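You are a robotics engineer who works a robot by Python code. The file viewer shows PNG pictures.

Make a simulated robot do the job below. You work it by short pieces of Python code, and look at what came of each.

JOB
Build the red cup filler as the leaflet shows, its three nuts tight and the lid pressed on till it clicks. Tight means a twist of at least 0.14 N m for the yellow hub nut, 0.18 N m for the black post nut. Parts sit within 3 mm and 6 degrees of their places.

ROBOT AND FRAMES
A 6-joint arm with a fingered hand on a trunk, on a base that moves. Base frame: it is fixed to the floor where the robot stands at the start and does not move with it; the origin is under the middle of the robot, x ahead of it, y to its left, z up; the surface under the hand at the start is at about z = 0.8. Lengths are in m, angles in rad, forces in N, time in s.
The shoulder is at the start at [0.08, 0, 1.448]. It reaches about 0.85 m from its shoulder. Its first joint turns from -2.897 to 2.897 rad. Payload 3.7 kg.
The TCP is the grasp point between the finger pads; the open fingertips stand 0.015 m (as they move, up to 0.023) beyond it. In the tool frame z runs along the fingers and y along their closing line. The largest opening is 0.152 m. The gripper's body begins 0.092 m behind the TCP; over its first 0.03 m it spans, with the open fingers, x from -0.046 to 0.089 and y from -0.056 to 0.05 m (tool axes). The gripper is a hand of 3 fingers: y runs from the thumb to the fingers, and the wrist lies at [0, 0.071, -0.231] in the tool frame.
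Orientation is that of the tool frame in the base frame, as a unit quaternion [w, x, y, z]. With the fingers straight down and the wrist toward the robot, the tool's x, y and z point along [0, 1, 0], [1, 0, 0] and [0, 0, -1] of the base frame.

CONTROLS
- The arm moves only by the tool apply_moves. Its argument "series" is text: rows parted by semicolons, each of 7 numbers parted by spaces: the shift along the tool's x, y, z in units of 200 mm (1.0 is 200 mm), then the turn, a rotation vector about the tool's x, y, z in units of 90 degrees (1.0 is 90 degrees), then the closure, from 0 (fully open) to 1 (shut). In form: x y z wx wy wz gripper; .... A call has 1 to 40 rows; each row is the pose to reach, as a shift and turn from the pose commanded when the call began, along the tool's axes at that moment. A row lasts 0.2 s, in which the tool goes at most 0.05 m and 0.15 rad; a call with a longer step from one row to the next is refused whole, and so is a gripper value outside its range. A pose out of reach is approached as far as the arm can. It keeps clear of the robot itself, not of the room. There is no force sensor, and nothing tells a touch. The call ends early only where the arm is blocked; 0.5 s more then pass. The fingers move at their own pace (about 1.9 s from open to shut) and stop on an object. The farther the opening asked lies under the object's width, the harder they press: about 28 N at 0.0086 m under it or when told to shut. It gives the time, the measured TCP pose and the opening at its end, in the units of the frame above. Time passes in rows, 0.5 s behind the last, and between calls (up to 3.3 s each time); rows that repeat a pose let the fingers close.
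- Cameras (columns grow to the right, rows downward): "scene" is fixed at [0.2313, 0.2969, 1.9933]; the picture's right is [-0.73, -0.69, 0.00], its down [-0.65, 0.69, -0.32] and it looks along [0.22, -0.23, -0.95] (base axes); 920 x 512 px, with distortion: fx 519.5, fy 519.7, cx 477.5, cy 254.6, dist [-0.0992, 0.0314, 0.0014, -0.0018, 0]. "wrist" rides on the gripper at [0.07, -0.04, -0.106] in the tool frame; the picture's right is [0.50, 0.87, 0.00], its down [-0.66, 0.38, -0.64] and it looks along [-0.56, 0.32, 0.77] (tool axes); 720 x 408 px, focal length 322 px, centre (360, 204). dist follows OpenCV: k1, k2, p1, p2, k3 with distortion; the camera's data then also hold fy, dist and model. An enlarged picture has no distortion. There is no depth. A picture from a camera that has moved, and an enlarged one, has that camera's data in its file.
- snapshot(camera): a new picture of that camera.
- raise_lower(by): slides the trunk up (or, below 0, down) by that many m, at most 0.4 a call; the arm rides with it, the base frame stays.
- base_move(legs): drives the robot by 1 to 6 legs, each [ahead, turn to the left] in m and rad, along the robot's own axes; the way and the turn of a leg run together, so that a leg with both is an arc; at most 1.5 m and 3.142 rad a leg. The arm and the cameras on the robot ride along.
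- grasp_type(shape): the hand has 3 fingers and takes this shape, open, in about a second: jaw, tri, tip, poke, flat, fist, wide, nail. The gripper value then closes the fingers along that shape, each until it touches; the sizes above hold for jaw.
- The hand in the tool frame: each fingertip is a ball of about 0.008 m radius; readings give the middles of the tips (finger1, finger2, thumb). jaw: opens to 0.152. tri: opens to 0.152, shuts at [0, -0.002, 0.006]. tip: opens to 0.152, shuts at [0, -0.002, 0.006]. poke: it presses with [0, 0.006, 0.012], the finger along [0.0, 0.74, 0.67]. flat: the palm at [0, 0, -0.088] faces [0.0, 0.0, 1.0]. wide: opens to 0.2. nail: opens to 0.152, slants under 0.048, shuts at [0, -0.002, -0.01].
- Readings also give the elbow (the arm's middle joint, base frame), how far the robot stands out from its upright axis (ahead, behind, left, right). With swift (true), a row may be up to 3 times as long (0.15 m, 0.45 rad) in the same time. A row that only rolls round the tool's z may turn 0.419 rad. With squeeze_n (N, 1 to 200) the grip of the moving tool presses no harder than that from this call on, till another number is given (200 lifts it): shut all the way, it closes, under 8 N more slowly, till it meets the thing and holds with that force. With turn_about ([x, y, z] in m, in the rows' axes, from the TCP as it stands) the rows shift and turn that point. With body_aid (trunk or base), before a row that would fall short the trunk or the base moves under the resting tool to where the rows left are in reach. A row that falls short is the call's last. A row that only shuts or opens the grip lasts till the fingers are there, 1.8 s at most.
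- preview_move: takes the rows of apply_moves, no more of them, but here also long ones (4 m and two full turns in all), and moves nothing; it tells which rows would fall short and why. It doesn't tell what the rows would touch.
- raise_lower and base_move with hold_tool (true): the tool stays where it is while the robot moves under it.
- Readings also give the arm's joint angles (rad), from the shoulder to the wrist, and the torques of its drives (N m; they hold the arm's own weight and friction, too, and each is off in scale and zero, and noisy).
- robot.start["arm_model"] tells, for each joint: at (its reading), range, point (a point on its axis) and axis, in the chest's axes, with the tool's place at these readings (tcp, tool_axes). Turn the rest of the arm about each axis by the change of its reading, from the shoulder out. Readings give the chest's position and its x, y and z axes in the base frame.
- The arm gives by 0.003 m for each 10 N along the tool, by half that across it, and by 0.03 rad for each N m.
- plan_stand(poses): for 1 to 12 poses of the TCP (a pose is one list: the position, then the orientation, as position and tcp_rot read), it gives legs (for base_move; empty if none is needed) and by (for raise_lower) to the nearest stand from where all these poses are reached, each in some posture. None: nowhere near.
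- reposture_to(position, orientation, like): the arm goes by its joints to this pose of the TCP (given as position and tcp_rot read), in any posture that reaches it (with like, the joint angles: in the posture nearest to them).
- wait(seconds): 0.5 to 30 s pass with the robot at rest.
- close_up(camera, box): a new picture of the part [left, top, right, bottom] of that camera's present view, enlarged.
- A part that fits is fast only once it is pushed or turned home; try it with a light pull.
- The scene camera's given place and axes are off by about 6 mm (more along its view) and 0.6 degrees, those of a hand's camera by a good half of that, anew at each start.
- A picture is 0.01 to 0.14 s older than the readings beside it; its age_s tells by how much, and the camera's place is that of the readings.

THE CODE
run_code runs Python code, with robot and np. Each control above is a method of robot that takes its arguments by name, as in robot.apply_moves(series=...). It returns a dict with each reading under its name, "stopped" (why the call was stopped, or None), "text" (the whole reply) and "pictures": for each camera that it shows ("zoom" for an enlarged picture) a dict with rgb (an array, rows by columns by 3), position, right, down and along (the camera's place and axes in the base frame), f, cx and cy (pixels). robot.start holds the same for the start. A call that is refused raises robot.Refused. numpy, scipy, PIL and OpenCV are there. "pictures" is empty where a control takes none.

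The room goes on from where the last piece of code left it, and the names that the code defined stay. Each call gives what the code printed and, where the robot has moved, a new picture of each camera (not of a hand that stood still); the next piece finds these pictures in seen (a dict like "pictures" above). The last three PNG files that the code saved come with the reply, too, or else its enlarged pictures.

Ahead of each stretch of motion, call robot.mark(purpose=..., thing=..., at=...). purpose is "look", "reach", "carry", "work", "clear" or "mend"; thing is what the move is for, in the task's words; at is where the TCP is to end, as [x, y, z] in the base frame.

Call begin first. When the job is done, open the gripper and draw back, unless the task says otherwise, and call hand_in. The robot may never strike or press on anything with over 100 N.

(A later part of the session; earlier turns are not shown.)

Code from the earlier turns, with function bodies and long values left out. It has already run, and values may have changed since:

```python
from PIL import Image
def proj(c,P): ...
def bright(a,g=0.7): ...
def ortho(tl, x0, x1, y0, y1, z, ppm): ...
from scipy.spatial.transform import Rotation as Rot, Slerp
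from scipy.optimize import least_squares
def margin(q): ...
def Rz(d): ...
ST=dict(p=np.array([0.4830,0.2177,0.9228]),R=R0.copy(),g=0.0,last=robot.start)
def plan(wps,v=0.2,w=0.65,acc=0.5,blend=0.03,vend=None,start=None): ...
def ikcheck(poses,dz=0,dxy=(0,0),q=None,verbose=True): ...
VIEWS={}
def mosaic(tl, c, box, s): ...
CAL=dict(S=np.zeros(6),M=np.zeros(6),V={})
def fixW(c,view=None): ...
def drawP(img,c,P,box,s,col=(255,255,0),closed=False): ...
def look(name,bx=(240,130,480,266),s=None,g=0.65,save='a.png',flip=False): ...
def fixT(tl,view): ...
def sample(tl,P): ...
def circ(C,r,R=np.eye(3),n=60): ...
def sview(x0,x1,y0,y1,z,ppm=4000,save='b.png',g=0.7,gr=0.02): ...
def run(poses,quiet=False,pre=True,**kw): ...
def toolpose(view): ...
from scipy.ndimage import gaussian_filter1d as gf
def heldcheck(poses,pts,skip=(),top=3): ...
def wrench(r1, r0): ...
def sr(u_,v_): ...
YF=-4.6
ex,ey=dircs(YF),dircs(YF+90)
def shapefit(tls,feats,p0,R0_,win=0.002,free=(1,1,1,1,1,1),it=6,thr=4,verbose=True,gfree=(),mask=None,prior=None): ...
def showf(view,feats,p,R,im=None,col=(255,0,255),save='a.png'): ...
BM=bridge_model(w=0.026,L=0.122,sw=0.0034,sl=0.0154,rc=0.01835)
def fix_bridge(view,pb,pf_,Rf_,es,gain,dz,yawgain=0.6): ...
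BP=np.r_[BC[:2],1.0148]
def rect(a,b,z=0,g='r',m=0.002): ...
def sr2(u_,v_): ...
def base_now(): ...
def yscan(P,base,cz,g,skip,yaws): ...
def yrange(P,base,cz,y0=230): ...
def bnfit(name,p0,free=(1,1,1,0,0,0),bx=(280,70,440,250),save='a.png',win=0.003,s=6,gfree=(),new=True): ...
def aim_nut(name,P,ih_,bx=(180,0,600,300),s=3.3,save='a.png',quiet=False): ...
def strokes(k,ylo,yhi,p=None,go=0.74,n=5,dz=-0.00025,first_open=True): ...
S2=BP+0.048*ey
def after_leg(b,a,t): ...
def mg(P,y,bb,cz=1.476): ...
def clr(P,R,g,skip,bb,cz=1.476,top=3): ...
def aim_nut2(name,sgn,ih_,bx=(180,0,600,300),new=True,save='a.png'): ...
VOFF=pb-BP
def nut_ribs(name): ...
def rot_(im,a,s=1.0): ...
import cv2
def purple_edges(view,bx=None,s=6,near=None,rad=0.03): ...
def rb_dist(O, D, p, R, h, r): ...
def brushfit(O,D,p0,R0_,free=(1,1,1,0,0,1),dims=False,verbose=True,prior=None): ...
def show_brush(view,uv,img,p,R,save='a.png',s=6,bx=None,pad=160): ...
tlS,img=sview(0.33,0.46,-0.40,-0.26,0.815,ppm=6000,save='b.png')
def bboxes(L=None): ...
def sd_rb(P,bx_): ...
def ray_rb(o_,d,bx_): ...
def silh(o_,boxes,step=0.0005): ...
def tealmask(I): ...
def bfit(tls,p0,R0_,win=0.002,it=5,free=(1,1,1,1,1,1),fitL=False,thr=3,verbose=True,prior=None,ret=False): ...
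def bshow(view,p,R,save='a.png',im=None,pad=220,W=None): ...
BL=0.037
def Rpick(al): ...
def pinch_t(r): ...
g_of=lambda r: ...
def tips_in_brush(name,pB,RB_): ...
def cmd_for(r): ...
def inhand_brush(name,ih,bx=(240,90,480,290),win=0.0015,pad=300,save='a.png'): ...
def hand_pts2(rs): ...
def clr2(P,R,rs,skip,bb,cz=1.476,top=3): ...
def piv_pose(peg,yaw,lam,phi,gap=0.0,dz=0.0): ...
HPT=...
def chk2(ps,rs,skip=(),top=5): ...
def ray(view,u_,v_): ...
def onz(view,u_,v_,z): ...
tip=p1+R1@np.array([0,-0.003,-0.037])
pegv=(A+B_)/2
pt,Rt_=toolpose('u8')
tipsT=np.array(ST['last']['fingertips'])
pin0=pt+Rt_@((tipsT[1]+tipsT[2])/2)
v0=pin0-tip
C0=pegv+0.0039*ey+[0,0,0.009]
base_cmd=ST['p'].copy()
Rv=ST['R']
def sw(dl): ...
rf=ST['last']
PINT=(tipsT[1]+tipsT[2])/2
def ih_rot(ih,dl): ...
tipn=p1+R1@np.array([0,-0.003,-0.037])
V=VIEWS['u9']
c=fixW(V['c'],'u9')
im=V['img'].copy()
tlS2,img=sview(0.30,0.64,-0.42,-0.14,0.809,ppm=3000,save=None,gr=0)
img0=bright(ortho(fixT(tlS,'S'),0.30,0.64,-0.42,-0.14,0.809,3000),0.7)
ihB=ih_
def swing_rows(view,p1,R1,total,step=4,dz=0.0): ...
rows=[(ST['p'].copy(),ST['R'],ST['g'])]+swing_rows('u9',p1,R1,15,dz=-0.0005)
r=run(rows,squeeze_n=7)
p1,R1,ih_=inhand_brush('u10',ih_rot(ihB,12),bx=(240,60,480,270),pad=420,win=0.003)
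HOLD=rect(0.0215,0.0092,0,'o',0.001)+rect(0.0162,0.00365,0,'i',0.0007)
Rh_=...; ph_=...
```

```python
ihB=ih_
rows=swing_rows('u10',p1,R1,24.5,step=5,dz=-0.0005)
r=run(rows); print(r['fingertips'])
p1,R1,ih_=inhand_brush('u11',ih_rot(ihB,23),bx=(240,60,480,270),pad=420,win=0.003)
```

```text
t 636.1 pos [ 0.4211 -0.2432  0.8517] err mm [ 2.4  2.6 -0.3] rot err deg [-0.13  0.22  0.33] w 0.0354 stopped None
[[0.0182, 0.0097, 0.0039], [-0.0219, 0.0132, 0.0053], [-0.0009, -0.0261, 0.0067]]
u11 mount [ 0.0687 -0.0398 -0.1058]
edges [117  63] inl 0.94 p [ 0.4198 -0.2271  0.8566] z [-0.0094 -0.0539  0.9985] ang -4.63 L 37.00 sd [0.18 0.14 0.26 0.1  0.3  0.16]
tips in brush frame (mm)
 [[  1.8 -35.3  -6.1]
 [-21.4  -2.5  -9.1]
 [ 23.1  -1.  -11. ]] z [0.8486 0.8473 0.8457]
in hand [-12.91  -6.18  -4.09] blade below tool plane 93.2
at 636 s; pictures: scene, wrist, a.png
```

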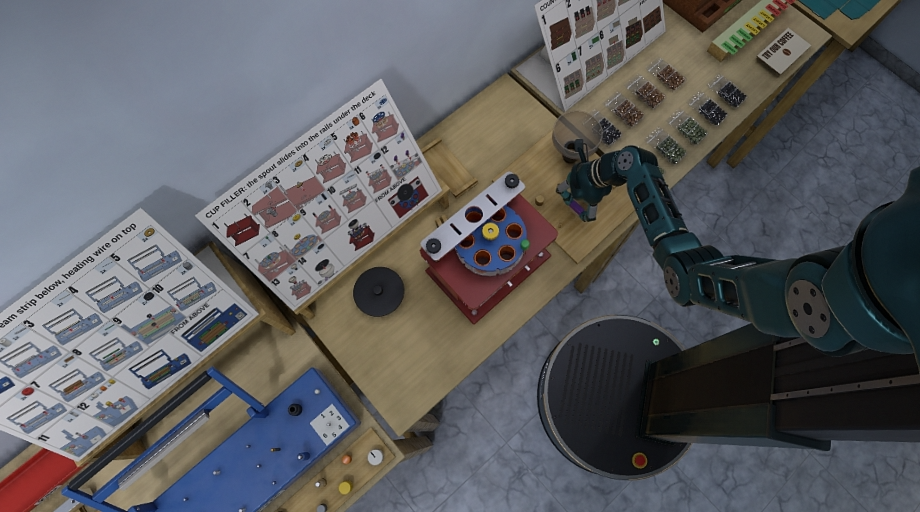

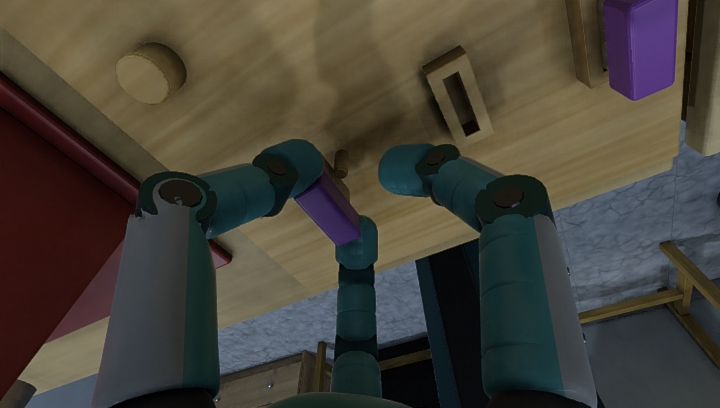

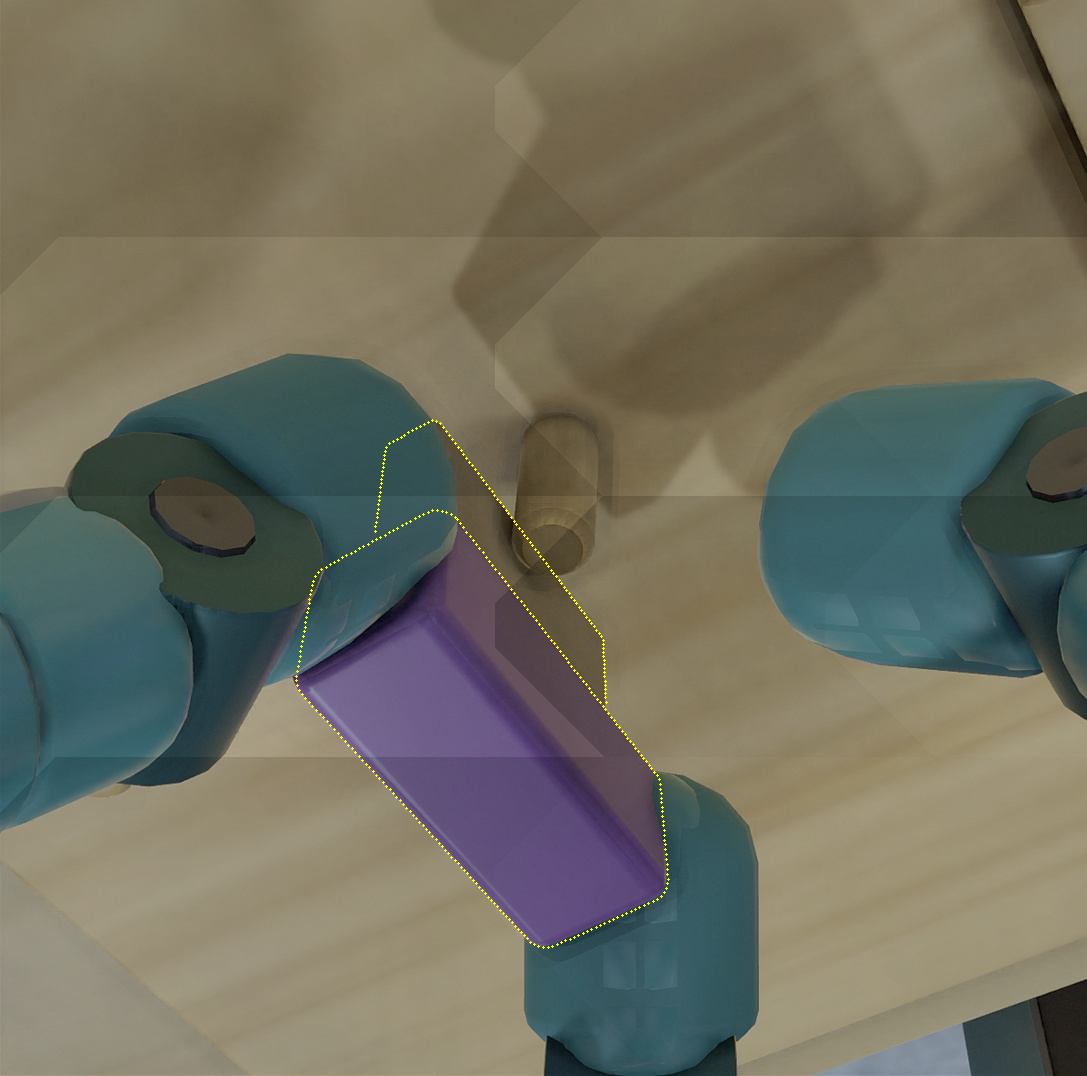

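```python
ihB=ih_; p=ST['p'].copy()
robot.mark(purpose='carry',thing='purple brush',at=[float(v) for v in S2+[0,-0.014,0.013]])
rows=plan([(p+0.004*ey+[0,0,0.004],None,0.85,0.03),(p+0.005*ey+[0,0,0.035],None,0.85,0.1)],blend=0.003)
r=run(rows,squeeze_n=8); print(r['fingertips'])
p1,R1,ih_=inhand_brush('u12',ihB,bx=(240,60,480,270),pad=300,win=0.002)
```

```text
t 637.3 pos [ 0.4211 -0.2377  0.8882] err mm [2.  3.1 1.2] rot err deg [0.27 0.64 0.18] w 0.0319 stopped None
[[0.0103, 0.0054, 0.0016], [-0.0207, 0.0129, 0.0061], [-0.0004, -0.0254, 0.0059]]
u12 mount [ 0.0684 -0.0395 -0.1049]
edges [108  66] inl 0.99 p [ 0.42   -0.2222  0.8916] z [ 0.0051 -0.0222  0.9997] ang -4.43 L 37.00 sd [0.3  0.14 0.25 0.11 0.59 0.3 ]
tips in brush frame (mm)
 [[  1.3 -25.8  -5. ]
 [-20.7  -2.8 -10. ]
 [ 22.6  -1.3  -9.8]] z [0.886  0.8817 0.8816]
in hand [-12.62  -6.32  -3.93] blade below tool plane 91.1
at 637 s; pictures: scene, wrist, a.png
```

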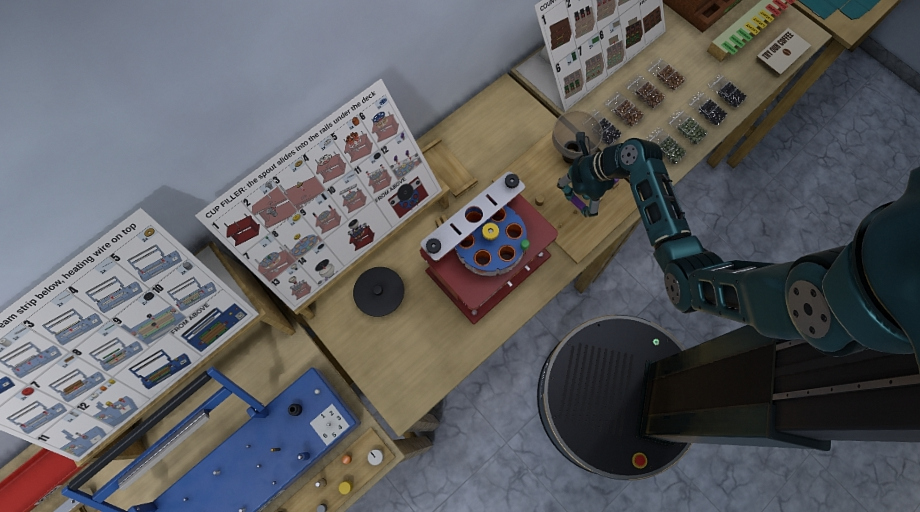

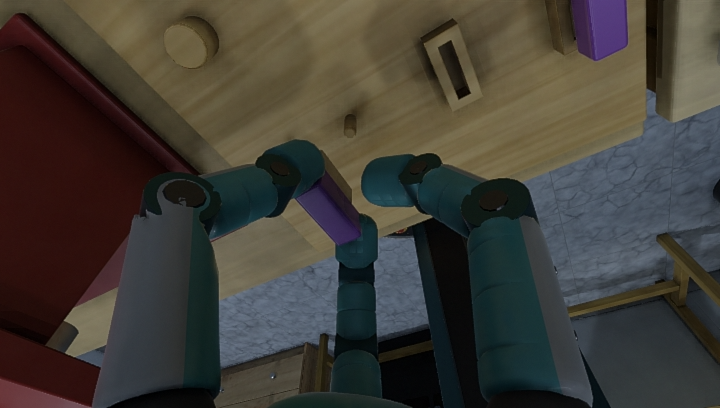

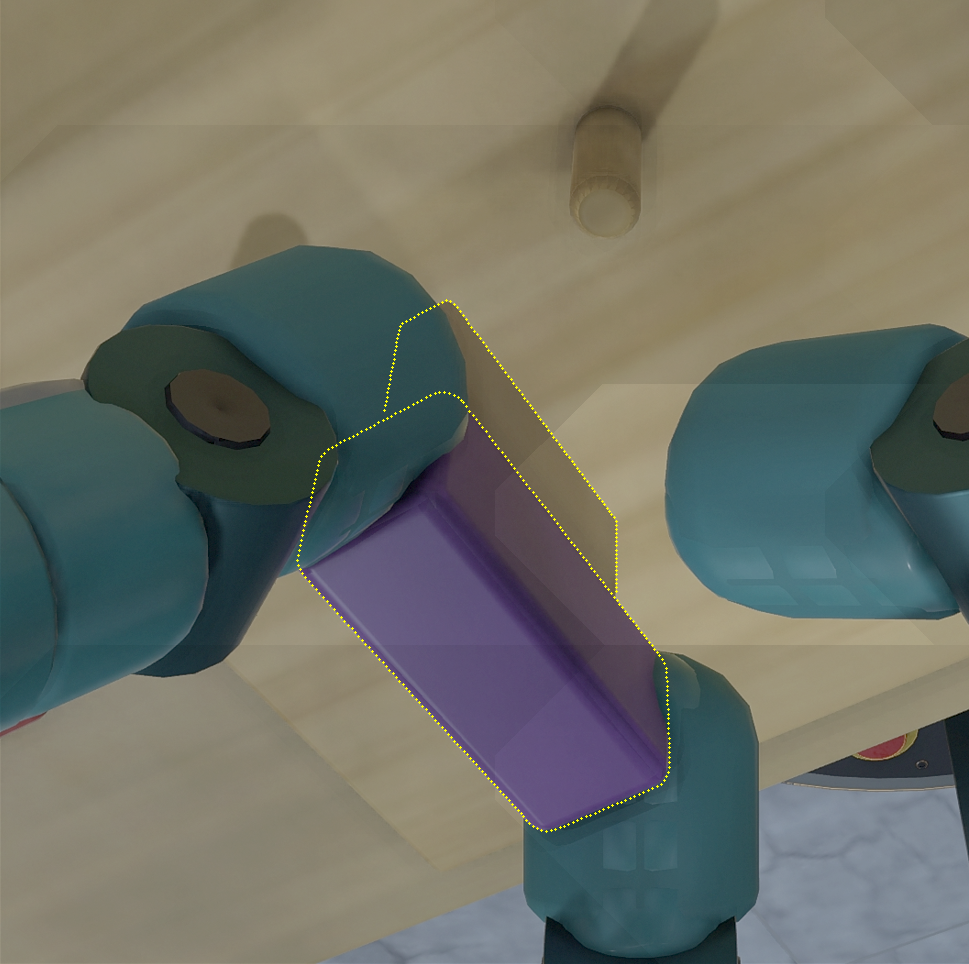

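```python
ihB=ih_
BPt=np.array([0.5347,0.0004,1.0148])
def brush_tool(ih,slot,h,Rb=None):
    Rb=Rz(YF) if Rb is None else Rb
    R=Rb@ih[1].T; return slot+[0,0,BL+h]-R@ih[0],R
S2=BPt+0.048*ey; S1=BPt-0.048*ey
Ph,Rh=brush_tool(ihB,S2,0.007); Ph=Ph+[-0.001,-0.003,0.001]
Rh=Rot.from_rotvec(np.radians([-0.25,-0.5,-0.2])).as_matrix()@Rh
p=ST['p'].copy()
way=plan([(np.array([0.43,-0.225,1.04]),None,None),(np.array([0.49,-0.09,1.085]),Rh,None),(Ph+[-0.003,-0.008,0.02],Rh,None),(Ph,Rh,None,0.06)],v=0.2,blend=0.04)
RS=(0.012,0.025,0.025)
c_=chk2(way,RS); heldcheck(way,HPT@ihB[1].T+ihB[0],top=4); qs,_=ikcheck(way); print(len(way))
if c_>0.008 and min(margin(q) for q in qs)>0.03:
    run(way)
    def aim_brush(name,sgn,ih,bx=(160,30,560,300),save='a.png',win=0.0012):
        global VOFF
        look(name,bx,s=3.4,save=None,g=0.6); CAL['V'][name]=np.zeros(6); tl=fixT(VIEWS[name]['tl'],name); pt,Rt_=toolpose(name)
        p,R=bfit([tl],pt+Rt_@ih[0],Rt_@ih[1],win=win,it=5)
        pb,Rb=shapefit([tl],BM,BP+VOFF,Rz(YF+90),win=0.003,free=(1,1,1,0,0,0),it=5,verbose=False)
        pb,Rb=shapefit([tl],BM,pb,Rb,win=0.0008,free=(1,1,1,0,0,1),it=5,verbose=True); VOFF=pb-BP
        Rs=Rb@Rz(-90); slot=pb+Rb@np.array([0.048*sgn,0,0]); tip=p-BL*R[:,2]; d=Rs.T@(tip-slot); rv=Rs.T@Rot.from_matrix(R@Rs.T).as_rotvec()
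        im=showf(name,BM,pb,Rb,save=None); bshow(name,p,R,im=im,pad=2000,save=save)
        ihn=(Rt_.T@(p-pt),Rt_.T@R)
        print('blade tip - slot (along, across, up)',(d*1000).round(2),'rot',np.degrees(rv).round(2),'in hand',(ihn[0]*1000).round(2),'view off',(VOFF*1000).round(1))
        return d,rv,Rs,tip,ihn
    VOFF=np.array([0.001,0.002,0]); d,rv,Rs,tip,ihn=aim_brush('u13',1,ihB); print(ST['last']['fingertips'],ST['last']['joint angles'])
```

```text
clear: bridgeP 27mm(f1.0,44), bnR 34mm(f2.0,22), ynut 36mm(f1.0,44), postR 42mm(f2.0,23), bnL 47mm(f1.0,44)
held: bridgeP 8mm(row 14), bnR 22mm(row 8), ynut 24mm(row 10), wdisc 30mm(row 14)
rows 15 ik err 0.0000 margin 0.11 end q [ 0.36  0.47  1.61  0.16 -1.41  2.89] max dq 0.13
15
t 640.7 pos [0.5384 0.0345 1.0558] err mm [ 1.2  3.4 -0.3] rot err deg [0.13 0.59 0.52] w 0.0319 stopped None
u13 mount [ 0.0699 -0.0395 -0.1048]
edges [94 45] inl 0.99 p [0.5356 0.0495 1.0585] z [-0.0455  0.0075  0.9989] ang -5.77 L 37.00 sd [0.2  0.16 0.3  0.13 0.26 0.16]
edges 540 inl 0.98 p [0.5358 0.003  1.0149] tilt [0. 0.] ang 85.00 {}
blade tip - slot (along, across, up) [-2.56 -1.81  6.71] rot [-0.18 -2.63 -0.78] in hand [-13.85  -4.55  -3.38] view off [0.7 2.1 0.1]
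[[0.0103, 0.0054, 0.0016], [-0.0207, 0.0129, 0.0061], [-0.0004, -0.0254, 0.0059]] [0.358, 0.482, 0.0, 1.597, 0.162, -1.41, 2.889]
at 641 s; pictures: scene, wrist, a.png
```

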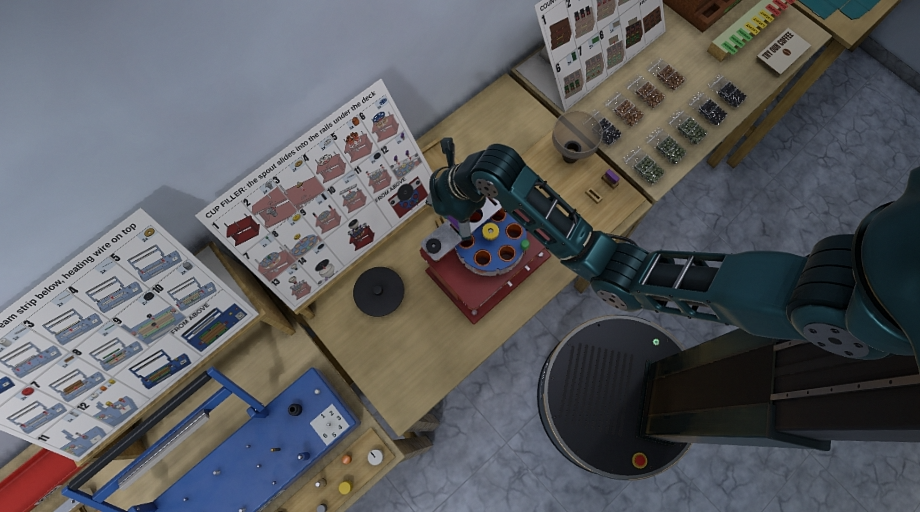

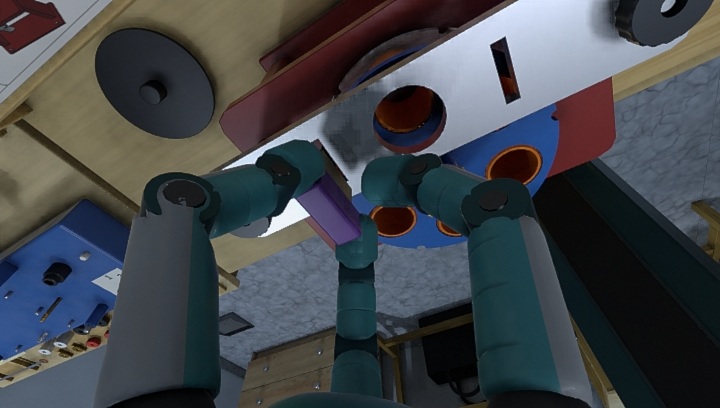

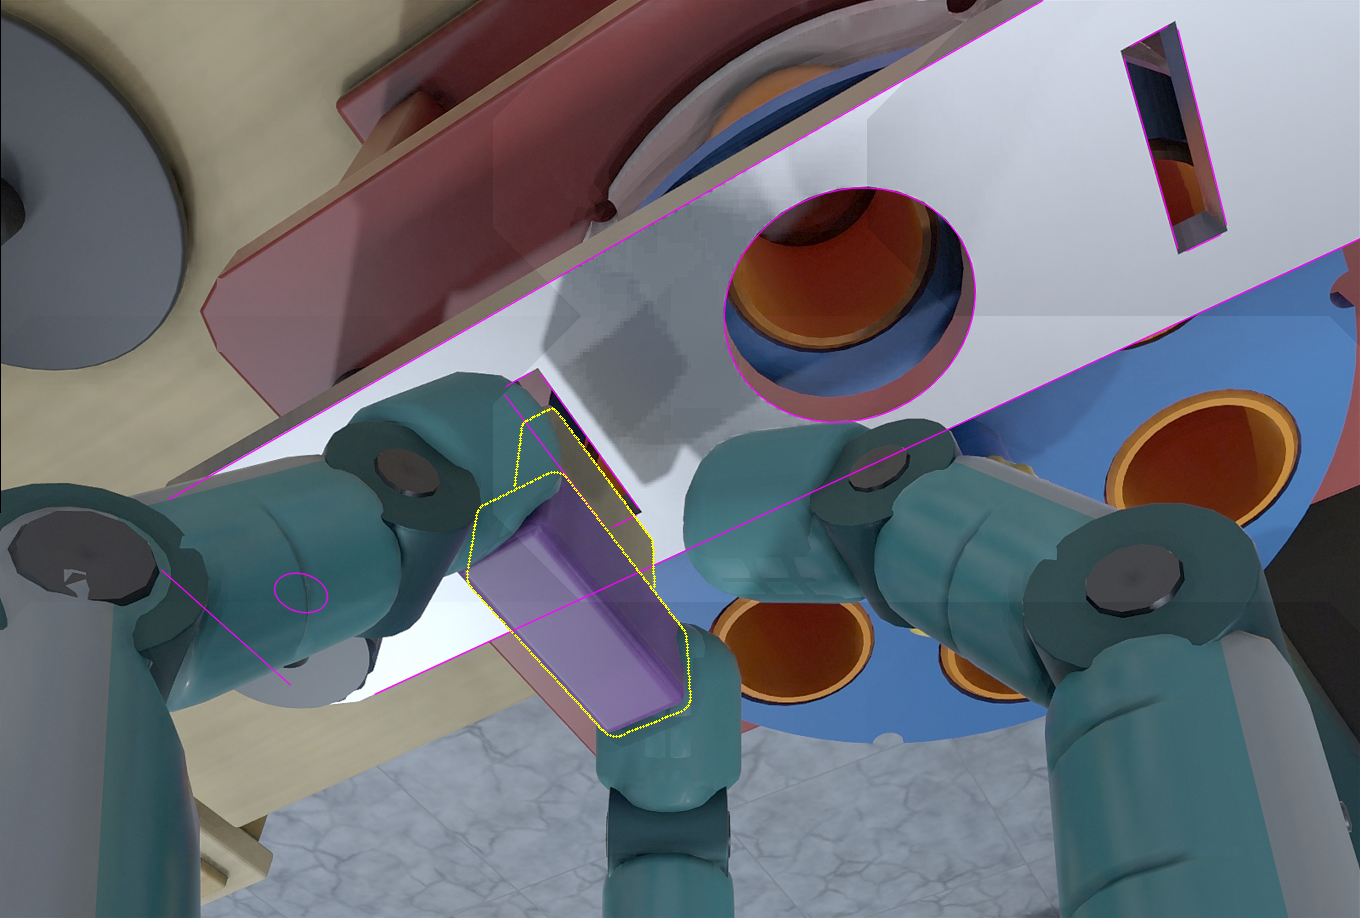

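```python
def crop_overlay(name,ih,bx=(285,130,375,255),s=9,dots=True):
    V=VIEWS[name]; im=bright(mosaic(V['tl'],V['c'],bx,s),0.55).copy(); c=fixW(V['c'],name); pt,Rt_=toolpose(name)
    p=pt+Rt_@ih[0]; R=Rt_@ih[1]; P,N,K=silh((c['position']-p)@R,bboxes(),0.0008)
    if dots:
        for q in p+P@R.T:
            u_=(np.array(proj(c,q))-bx[:2])*s; cv2.circle(im,(int(round(u_[0])),int(round(u_[1]))),1,(255,255,0),-1)
    return im
Image.fromarray(np.concatenate([crop_overlay('u12',ihB),crop_overlay('u13',ihB)],1)).save('a.png')
```

```text
at 641 s; pictures: a.png
```

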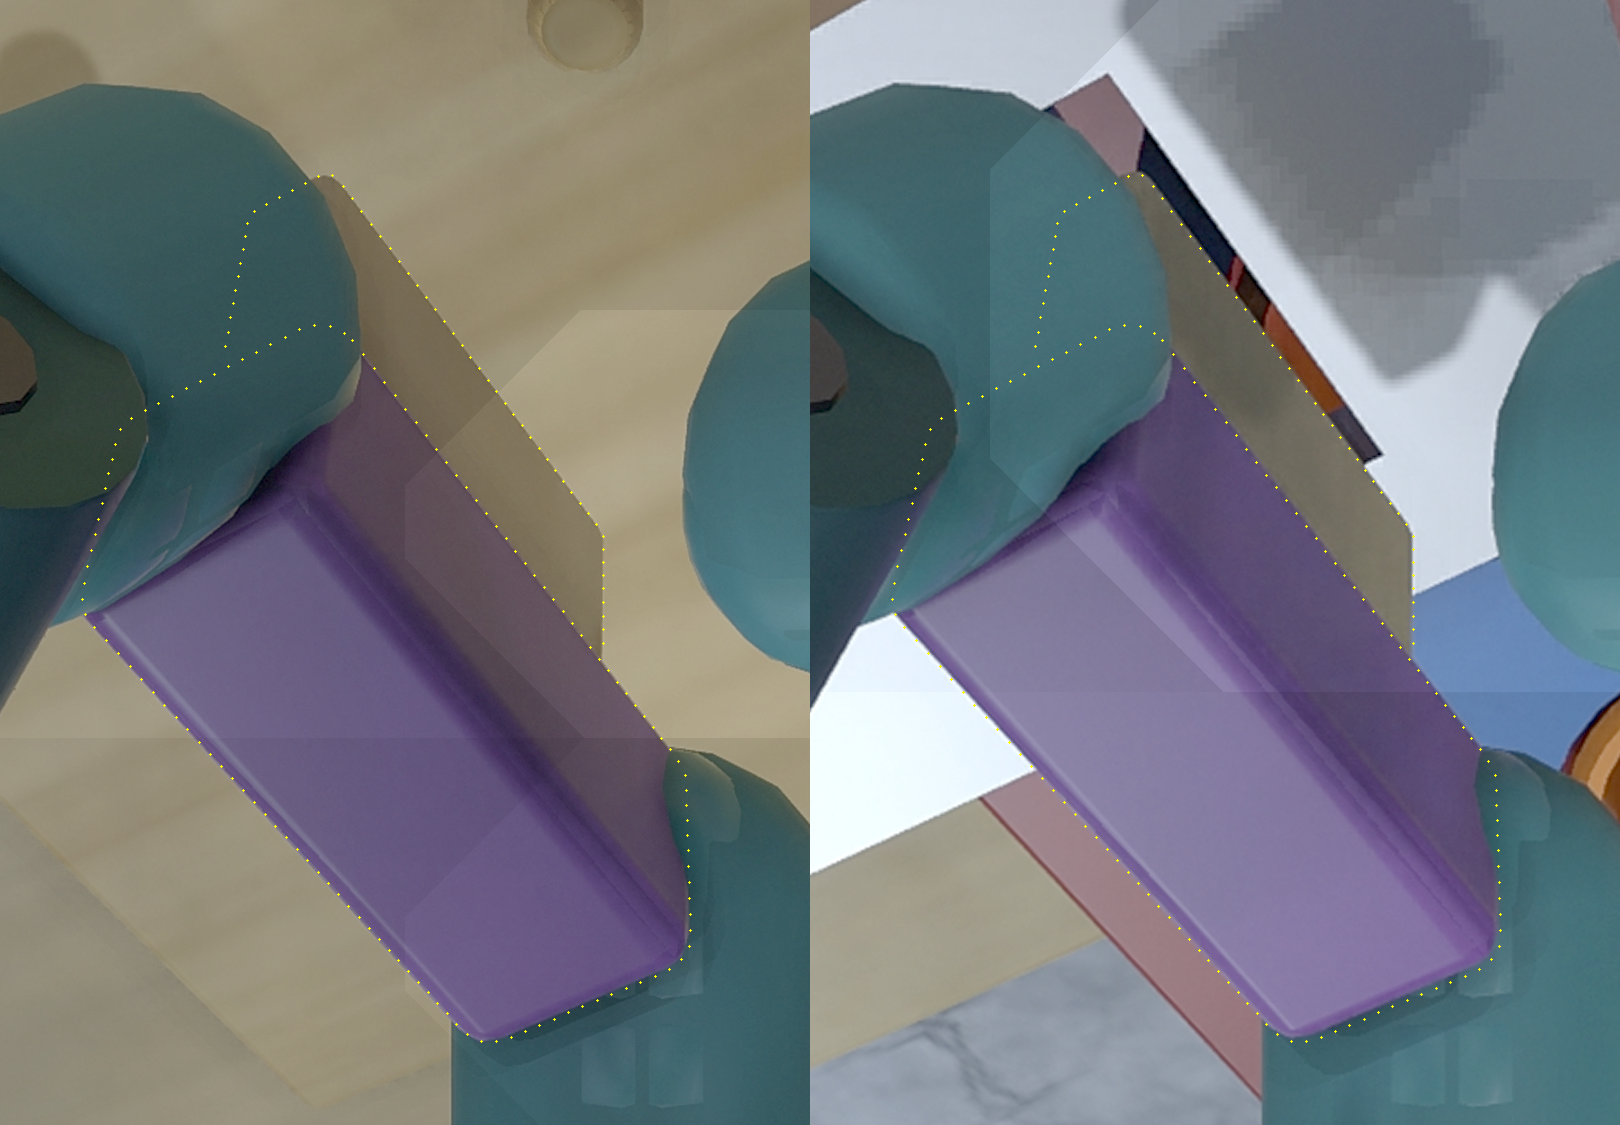

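```python
def bfit(tls,p0,R0_,win=0.002,it=5,free=(1,1,1,1,1,1),fitL=False,thr=3,verbose=True,prior=None,ret=False,front=True):
    p=np.array(p0,float);R=R0_.copy(); free=np.array(free,bool); k=int(free.sum()); L=BL
    for i_ in range(it):
        w=max(win*0.55**i_,0.0004); s=np.linspace(-w,w,41); O=[];Dv=[];K=[];W=[]
        for tl in tls:
            o_=tl[0]['position']; P,N,kk=silh((o_-p)@R,bboxes(L)); PP=p+(P[:,None,:]+N[:,None,:]*s[None,:,None])@R.T
            I,ok=sample(tl,PP); tm=tealmask(I)
            pin=(((I[:,:4,0]+I[:,:4,2])/2-I[:,:4,1])/(I[:,:4].sum(-1)+6)).mean(1)>0.03
            I=255*(I/255)**0.6; sg=max(1.0,0.00012/(s[1]-s[0]))
            I=np.concatenate([I,3*((I[...,:1]+I[...,2:])/2-I[...,1:2])],-1)
            m=np.linalg.norm(gf(I,sg,axis=1,order=1)*sg*2.5,axis=2); j=m.argmax(1)
            far=(np.sign(P[:,0])!=np.sign(((o_-p)@R)[0]))&(P[:,2]>-0.0035)&(kk==0)&pin&front
            ok=ok&(m.max(1)>thr)&(j>0)&(j<40)&((tm.mean(1)<0.1)|far)
            i=np.where(ok)[0]; d=PP[i,j[i]]-o_; Dv.append(d/np.linalg.norm(d,axis=1)[:,None]); O.append(np.tile(o_,(len(i),1))); K.append(kk[i]); W.append(PP[i,j[i]])
        O=np.vstack(O);Dv=np.vstack(Dv);K=np.concatenate(K)
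        def un(x):
            y=np.zeros(6); y[free]=x[:k]; D_=Rot.from_rotvec(y[3:]*0.02).as_matrix(); c=p-0.016*R[:,2]
            return c+y[:3]*1e-3+D_@(p-c),D_@R,(L+x[k]*1e-3 if fitL else L)
        def res(x):
            pp_,RR,LL=un(x); o_=(O-pp_)@RR; d=Dv@RR; e=np.zeros(len(O))
            for kk_,b_ in enumerate(bboxes(LL)):
                m=K==kk_
                if m.any(): e[m]=ray_rb(o_[m],d[m],b_)
            return np.r_[e/1e-4,prior(pp_,RR) if prior else []]
        sol=least_squares(res,np.zeros(k+fitL),loss='cauchy',f_scale=max(1.0,w/0.0004),jac='3-point',max_nfev=25)
        p,R,L=un(sol.x)
    if verbose:
        J=sol.jac; cov=np.linalg.pinv(J.T@J)*0.7**2*6
        print('edges',np.bincount(K),'inl %.2f'%(np.abs(sol.fun)<1.5).mean(),'p',p.round(5),'z',R[:,2].round(4),'ang %.2f'%np.degrees(np.arctan2(R[1,0],R[0,0])),'L %.2f'%(L*1000),'sd',(np.sqrt(np.diag(cov))).round(2))
    return (p,R,np.vstack(W)) if ret else (p,R)
def aim_brush(name,sgn,ih,bx=(160,30,560,300),save='a.png',win=0.0006,new=True,fit=True):
    global VOFF
    if new: look(name,bx,s=3.4,save=None,g=0.6)
    CAL['V'][name]=np.zeros(6); tl=fixT(VIEWS[name]['tl'],name); pt,Rt_=toolpose(name)
    p,R=pt+Rt_@ih[0],Rt_@ih[1]
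    if fit: p,R=bfit([tl],p,R,win=win,it=4)
    pb,Rb=shapefit([tl],BM,BP+VOFF,Rz(YF+90),win=0.003,free=(1,1,1,0,0,0),it=5,verbose=False)
    pb,Rb=shapefit([tl],BM,pb,Rb,win=0.0008,free=(1,1,1,0,0,1),it=5,verbose=False)
    pb,Rb=shapefit([tl],BM,pb,Rb,win=0.0006,free=(1,1,1,1,1,1),it=3,verbose=True); VOFF=pb-BP
    Rs=Rb@Rz(-90); slot=pb+Rb@np.array([0.048*sgn,0,0]); tip=p-BL*R[:,2]; d=Rs.T@(tip-slot); rv=Rs.T@Rot.from_matrix(R@Rs.T).as_rotvec()
    im=showf(name,BM,pb,Rb,save=None); bshow(name,p,R,im=im,pad=330,save=save)
    ihn=(Rt_.T@(p-pt),Rt_.T@R)
    print('blade tip - slot (along, across, up)',(d*1000).round(2),'rot',np.degrees(rv).round(2),'in hand',(ihn[0]*1000).round(2),'view off',(VOFF*1000).round(1))
    return d,rv,Rs,tip,ihn
pt,Rt_=toolpose('u12'); p_,R_=bfit([fixT(VIEWS['u12']['tl'],'u12')],pt+Rt_@ihB[0],Rt_@ihB[1],win=0.0006,it=4); ih12=(Rt_.T@(p_-pt),Rt_.T@R_); print(ih12[0]*1000)
aim_brush('u13',1,ih12,new=False,fit=False,save=None)
d,rv,Rs,tip,ihn=aim_brush('u13',1,ih12,new=False)
```

```text
edges [139  66] inl 0.98 p [ 0.4202 -0.2222  0.8916] z [ 0.0098 -0.0223  0.9997] ang -4.30 L 37.00 sd [0.22 0.14 0.24 0.1  0.24 0.13]
[-12.5488  -6.4842  -3.8974]
edges 540 inl 0.98 p [0.5357 0.003  1.0147] tilt [ 0.27 -0.11] ang 84.96 {}
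blade tip - slot (along, across, up) [-2.11 -1.82  7.33] rot [-0.14  0.05  0.69] in hand [-12.55  -6.48  -3.9 ] view off [ 0.6  2.1 -0.2]
edges [123  47] inl 1.00 p [0.5377 0.0492 1.0587] z [-0.0002  0.0021  1.    ] ang -4.49 L 37.00 sd [0.23 0.15 0.27 0.13 0.29 0.18]
edges 540 inl 0.98 p [0.5357 0.003  1.0147] tilt [ 0.27 -0.11] ang 84.96 {}
blade tip - slot (along, across, up) [-2.09 -1.82  7.01] rot [-0.2  -0.3   0.55] in hand [-12.7   -6.33  -3.58] view off [ 0.6  2.1 -0.2]
at 641 s; pictures: a.png
```

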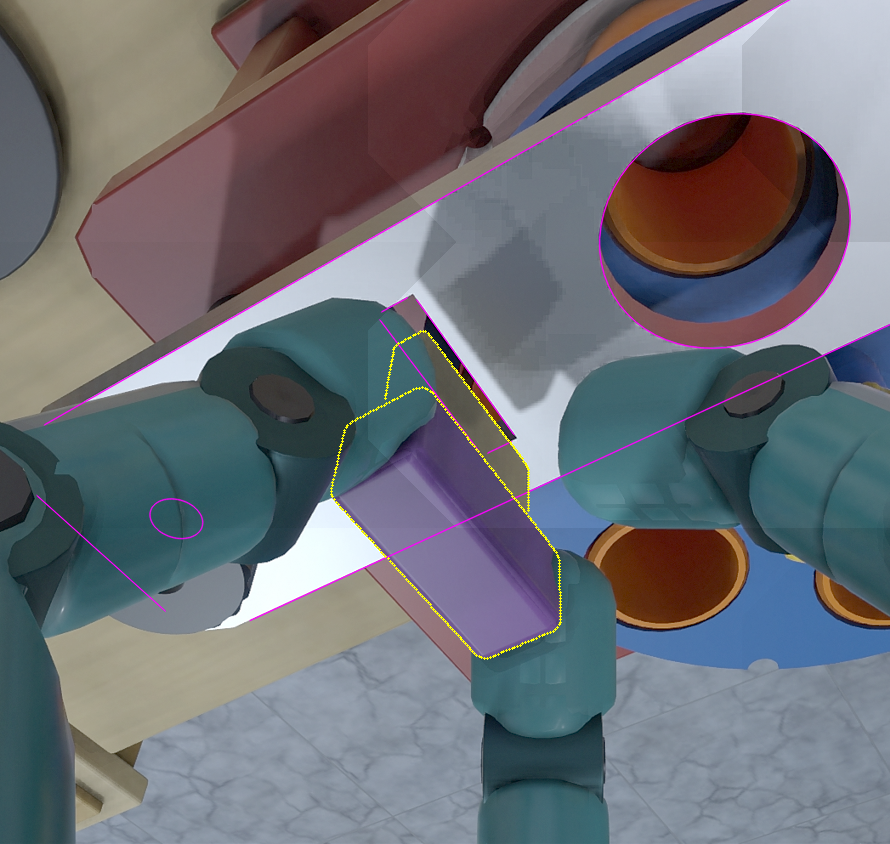

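```python
ihB=((ih12[0]+ihn[0])/2,Rot.from_matrix([ih12[1],ihn[1]]).mean().as_matrix())
def brush_corr(view,d,rv,Rs,tip,gain,dz,rg=0.8):
    pt,Rt_=toolpose(view); tc=ST['p']+(tip-pt); Df=Rot.from_rotvec(-rg*Rs@rv).as_matrix()
    return tc+Rs@np.r_[-gain*d[:2],dz]+Df@(ST['p']-tc),Df@ST['R']
P_,R_=brush_corr('u13',d,rv*[0,0,1],Rs,tip,0.8,-0.0042)
run(plan([(P_,R_,None,0.03)]))
d,rv,Rs,tip,ihn=aim_brush('u14',1,ihB)
```

```text
t 641.3 pos [0.54   0.0358 1.05  ] err mm [ 1.1  3.4 -1.9] rot err deg [0.2  0.68 0.45] w 0.0319 stopped None
u14 mount [ 0.0697 -0.0408 -0.1058]
edges [125  51] inl 0.99 p [0.5407 0.0511 1.0538] z [-0.0005  0.0022  1.    ] ang -4.95 L 37.00 sd [0.23 0.15 0.27 0.13 0.27 0.16]
edges 518 inl 0.97 p [0.5367 0.0033 1.0141] tilt [ 0.21 -0.08] ang 85.00 {}
blade tip - slot (along, across, up) [-0.17 -0.06  2.65] rot [-0.18 -0.26  0.05] in hand [-12.66  -6.35  -3.62] view off [ 1.6  2.5 -0.7]
at 641 s; pictures: scene, wrist, a.png
```

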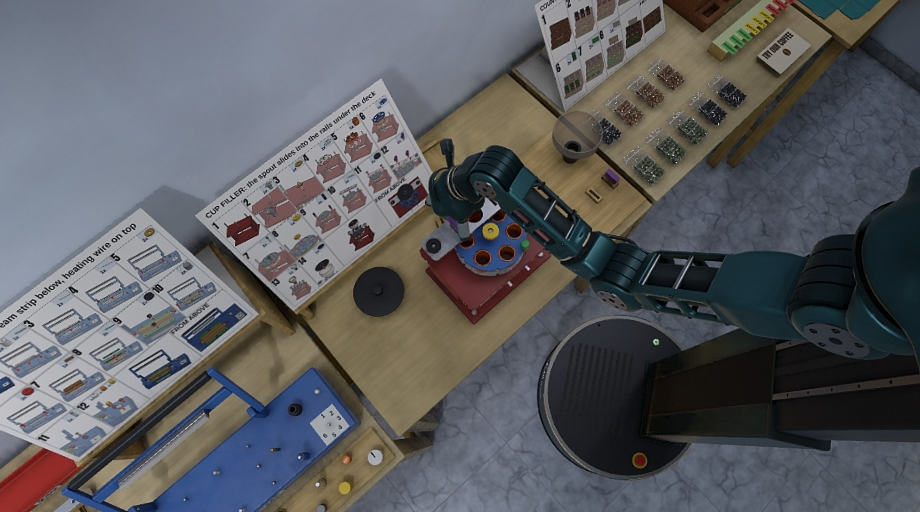

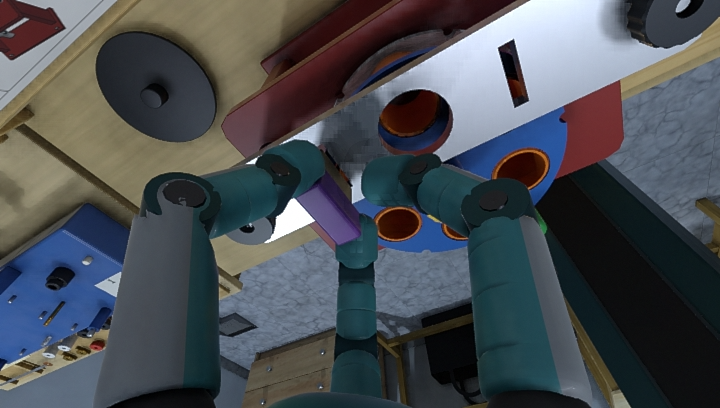

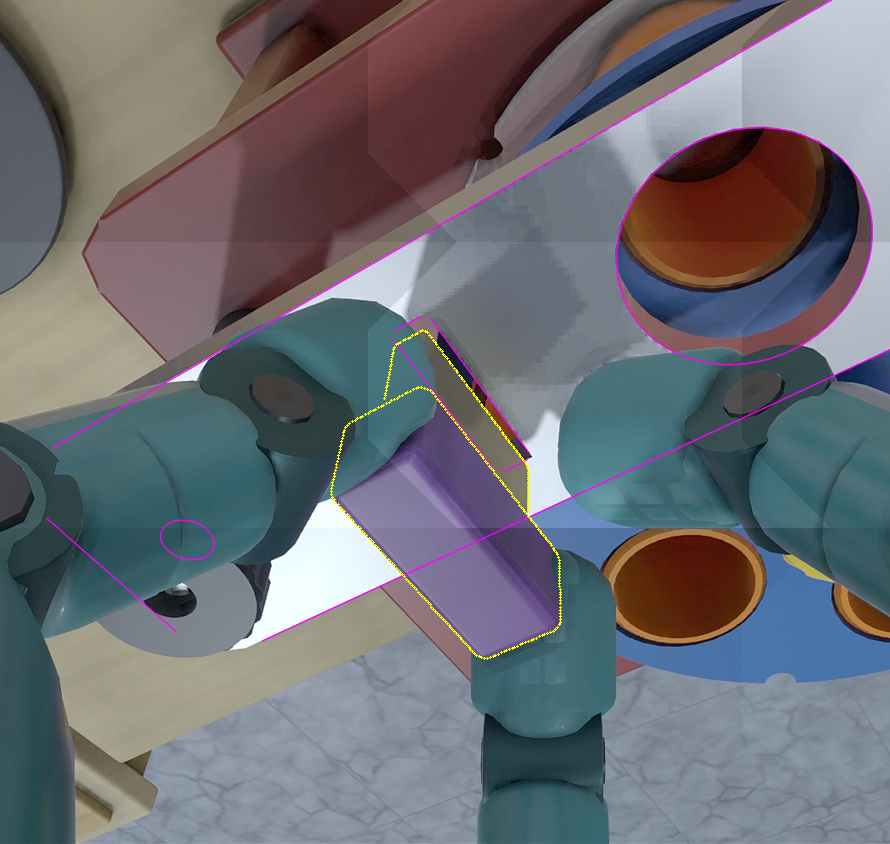

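```python
rf=ST['last']
r=run(plan([(ST['p']+0.0001*ex+[0,0,-0.0075],None,None,0.02)])); wrench(r,rf); print(r['fingertips'])
d,rv,Rs,tip,ihn=aim_brush('u15',1,ihB,win=0.001)
```

```text
t 641.9 pos [0.5405 0.0364 1.0441] err mm [ 1.5  4.  -0.3] rot err deg [0.14 0.58 0.45] w 0.0319 stopped None
dtau [ 0.09 -1.01 -0.28  0.07  0.03  0.  ] wrench [-1.43  0.21 -1.73 -0.02 -0.5   0.04] | regularised [ 0.53 -0.03 -1.56  0.02 -0.02  0.02]
[[0.0103, 0.0054, 0.0016], [-0.0207, 0.0129, 0.0061], [-0.0004, -0.0254, 0.0059]]
u15 mount [ 0.0693 -0.04   -0.1051]
edges [132  64] inl 0.98 p [0.5409 0.0513 1.0477] z [ 0.0151 -0.0106  0.9998] ang -4.48 L 37.00 sd [0.23 0.15 0.28 0.12 0.31 0.15]
edges 472 inl 0.96 p [0.5364 0.0031 1.0147] tilt [0.28 0.05] ang 85.02 {}
blade tip - slot (along, across, up) [-0.25  0.77 -3.85] rot [0.61 0.64 0.49] in hand [-11.99  -6.66  -4.17] view off [ 1.3  2.2 -0.1]
at 642 s; pictures: scene, wrist, a.png
```

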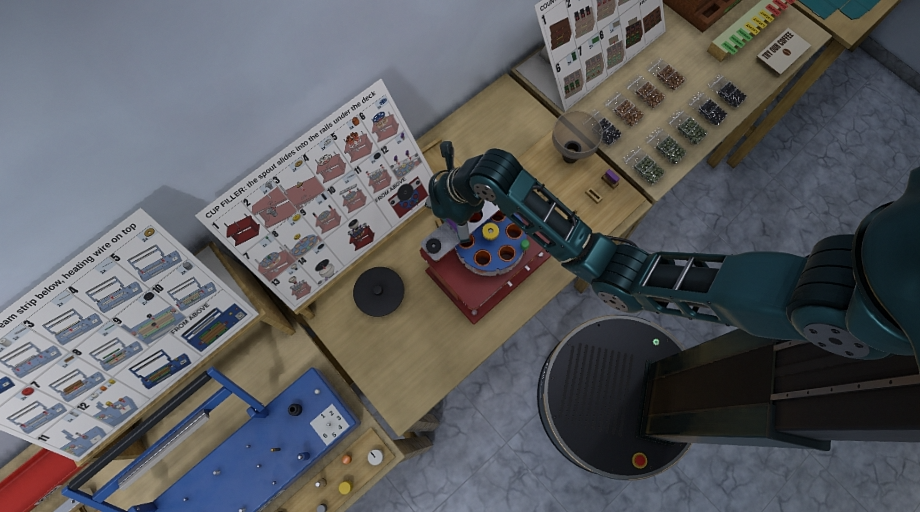

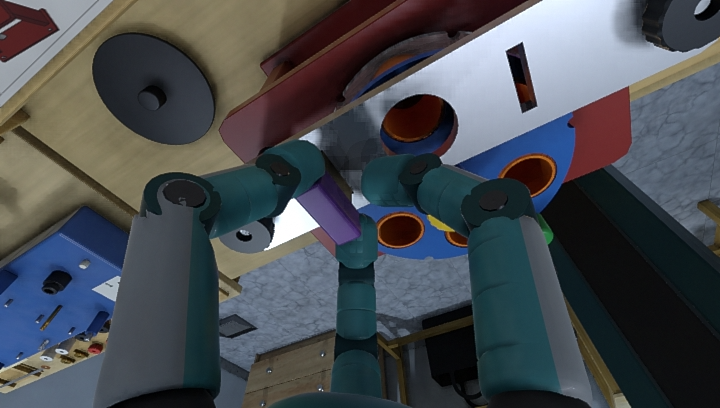

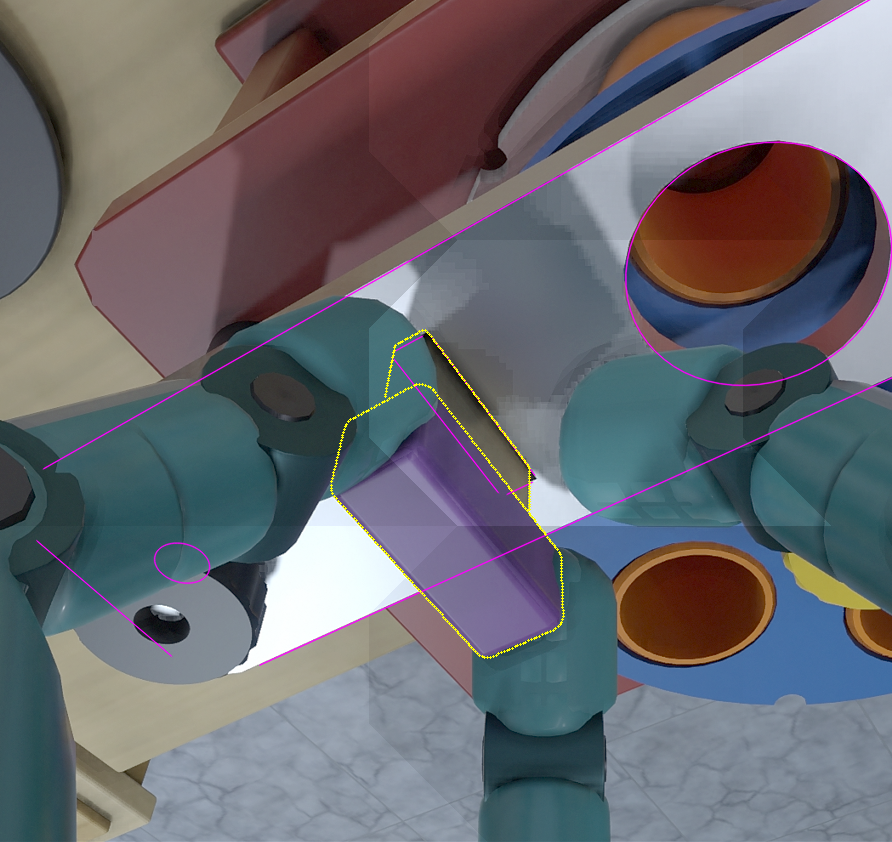

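```python
tg=ST['p']-0.0003*ey+[0,0,-0.0125]
r=run(plan([(tg,None,None,0.03)])); wrench(r,rf); print(r['fingertips'])
d,rv,Rs,tip,ihn=aim_brush('u16',1,ihB,fit=False,save=None)
robot.mark(purpose='clear',thing='purple brush',at=[float(v) for v in tg+[0,0,0.04]])
r=run([(tg,ST['R'],g_of(0.036))]); print(r['fingertips'])
pt,Rt_=toolpose('u16'); ihd=(ihB[0]+[0,0,0.021+d[2]],ihB[1])
d,rv,Rs,tip,ihn=aim_brush('u17',1,ihd,win=0.001)
```

```text
t 643.0 pos [0.5404 0.035  1.0327] err mm [1.4 2.9 0.8] rot err deg [0.14 0.58 0.45] w 0.0319 stopped None
dtau [ 0.45 -0.42 -0.36 -0.04  0.06 -0.01] wrench [ 0.33 -1.16 -1.44  0.2  -0.06  0.05] | regularised [ 0.48 -0.52 -1.35  0.03 -0.01 -0.02]
[[0.0103, 0.0054, 0.0016], [-0.0207, 0.0129, 0.0061], [-0.0004, -0.0254, 0.0059]]
u16 mount [ 0.0698 -0.0402 -0.1047]
edges 465 inl 0.95 p [0.5364 0.0026 1.0142] tilt [0.3  0.05] ang 85.06 {}
blade tip - slot (along, across, up) [  0.21  -0.33 -15.55] rot [ 0.01 -0.22  0.  ] in hand [-12.62  -6.41  -3.74] view off [ 1.3  1.8 -0.6]
t 644.4 pos [0.5406 0.0348 1.033 ] err mm [1.6 2.7 1.1] rot err deg [0.14 0.58 0.45] w 0.0553 stopped None
[[0.0299, 0.0176, 0.0061], [-0.0305, 0.0181, 0.0057], [0.0005, -0.0353, 0.006]]
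u17 mount [ 0.0698 -0.0401 -0.1047]
edges [185  75] inl 0.69 p [0.5413 0.0509 1.0305] z [-0.0008  0.0195  0.9998] ang -5.11 L 37.00 sd [0.15 0.14 0.23 0.13 0.2  0.15]
edges 501 inl 0.94 p [0.5365 0.0026 1.0145] tilt [ 0.18 -0.07] ang 84.95 {}
blade tip - slot (along, across, up) [  0.62  -0.19 -20.99] rot [-1.17 -0.33 -0.07] in hand [-13.47  -7.2    1.6 ] view off [ 1.4  1.8 -0.3]
at 644 s; pictures: scene, wrist, a.png
```

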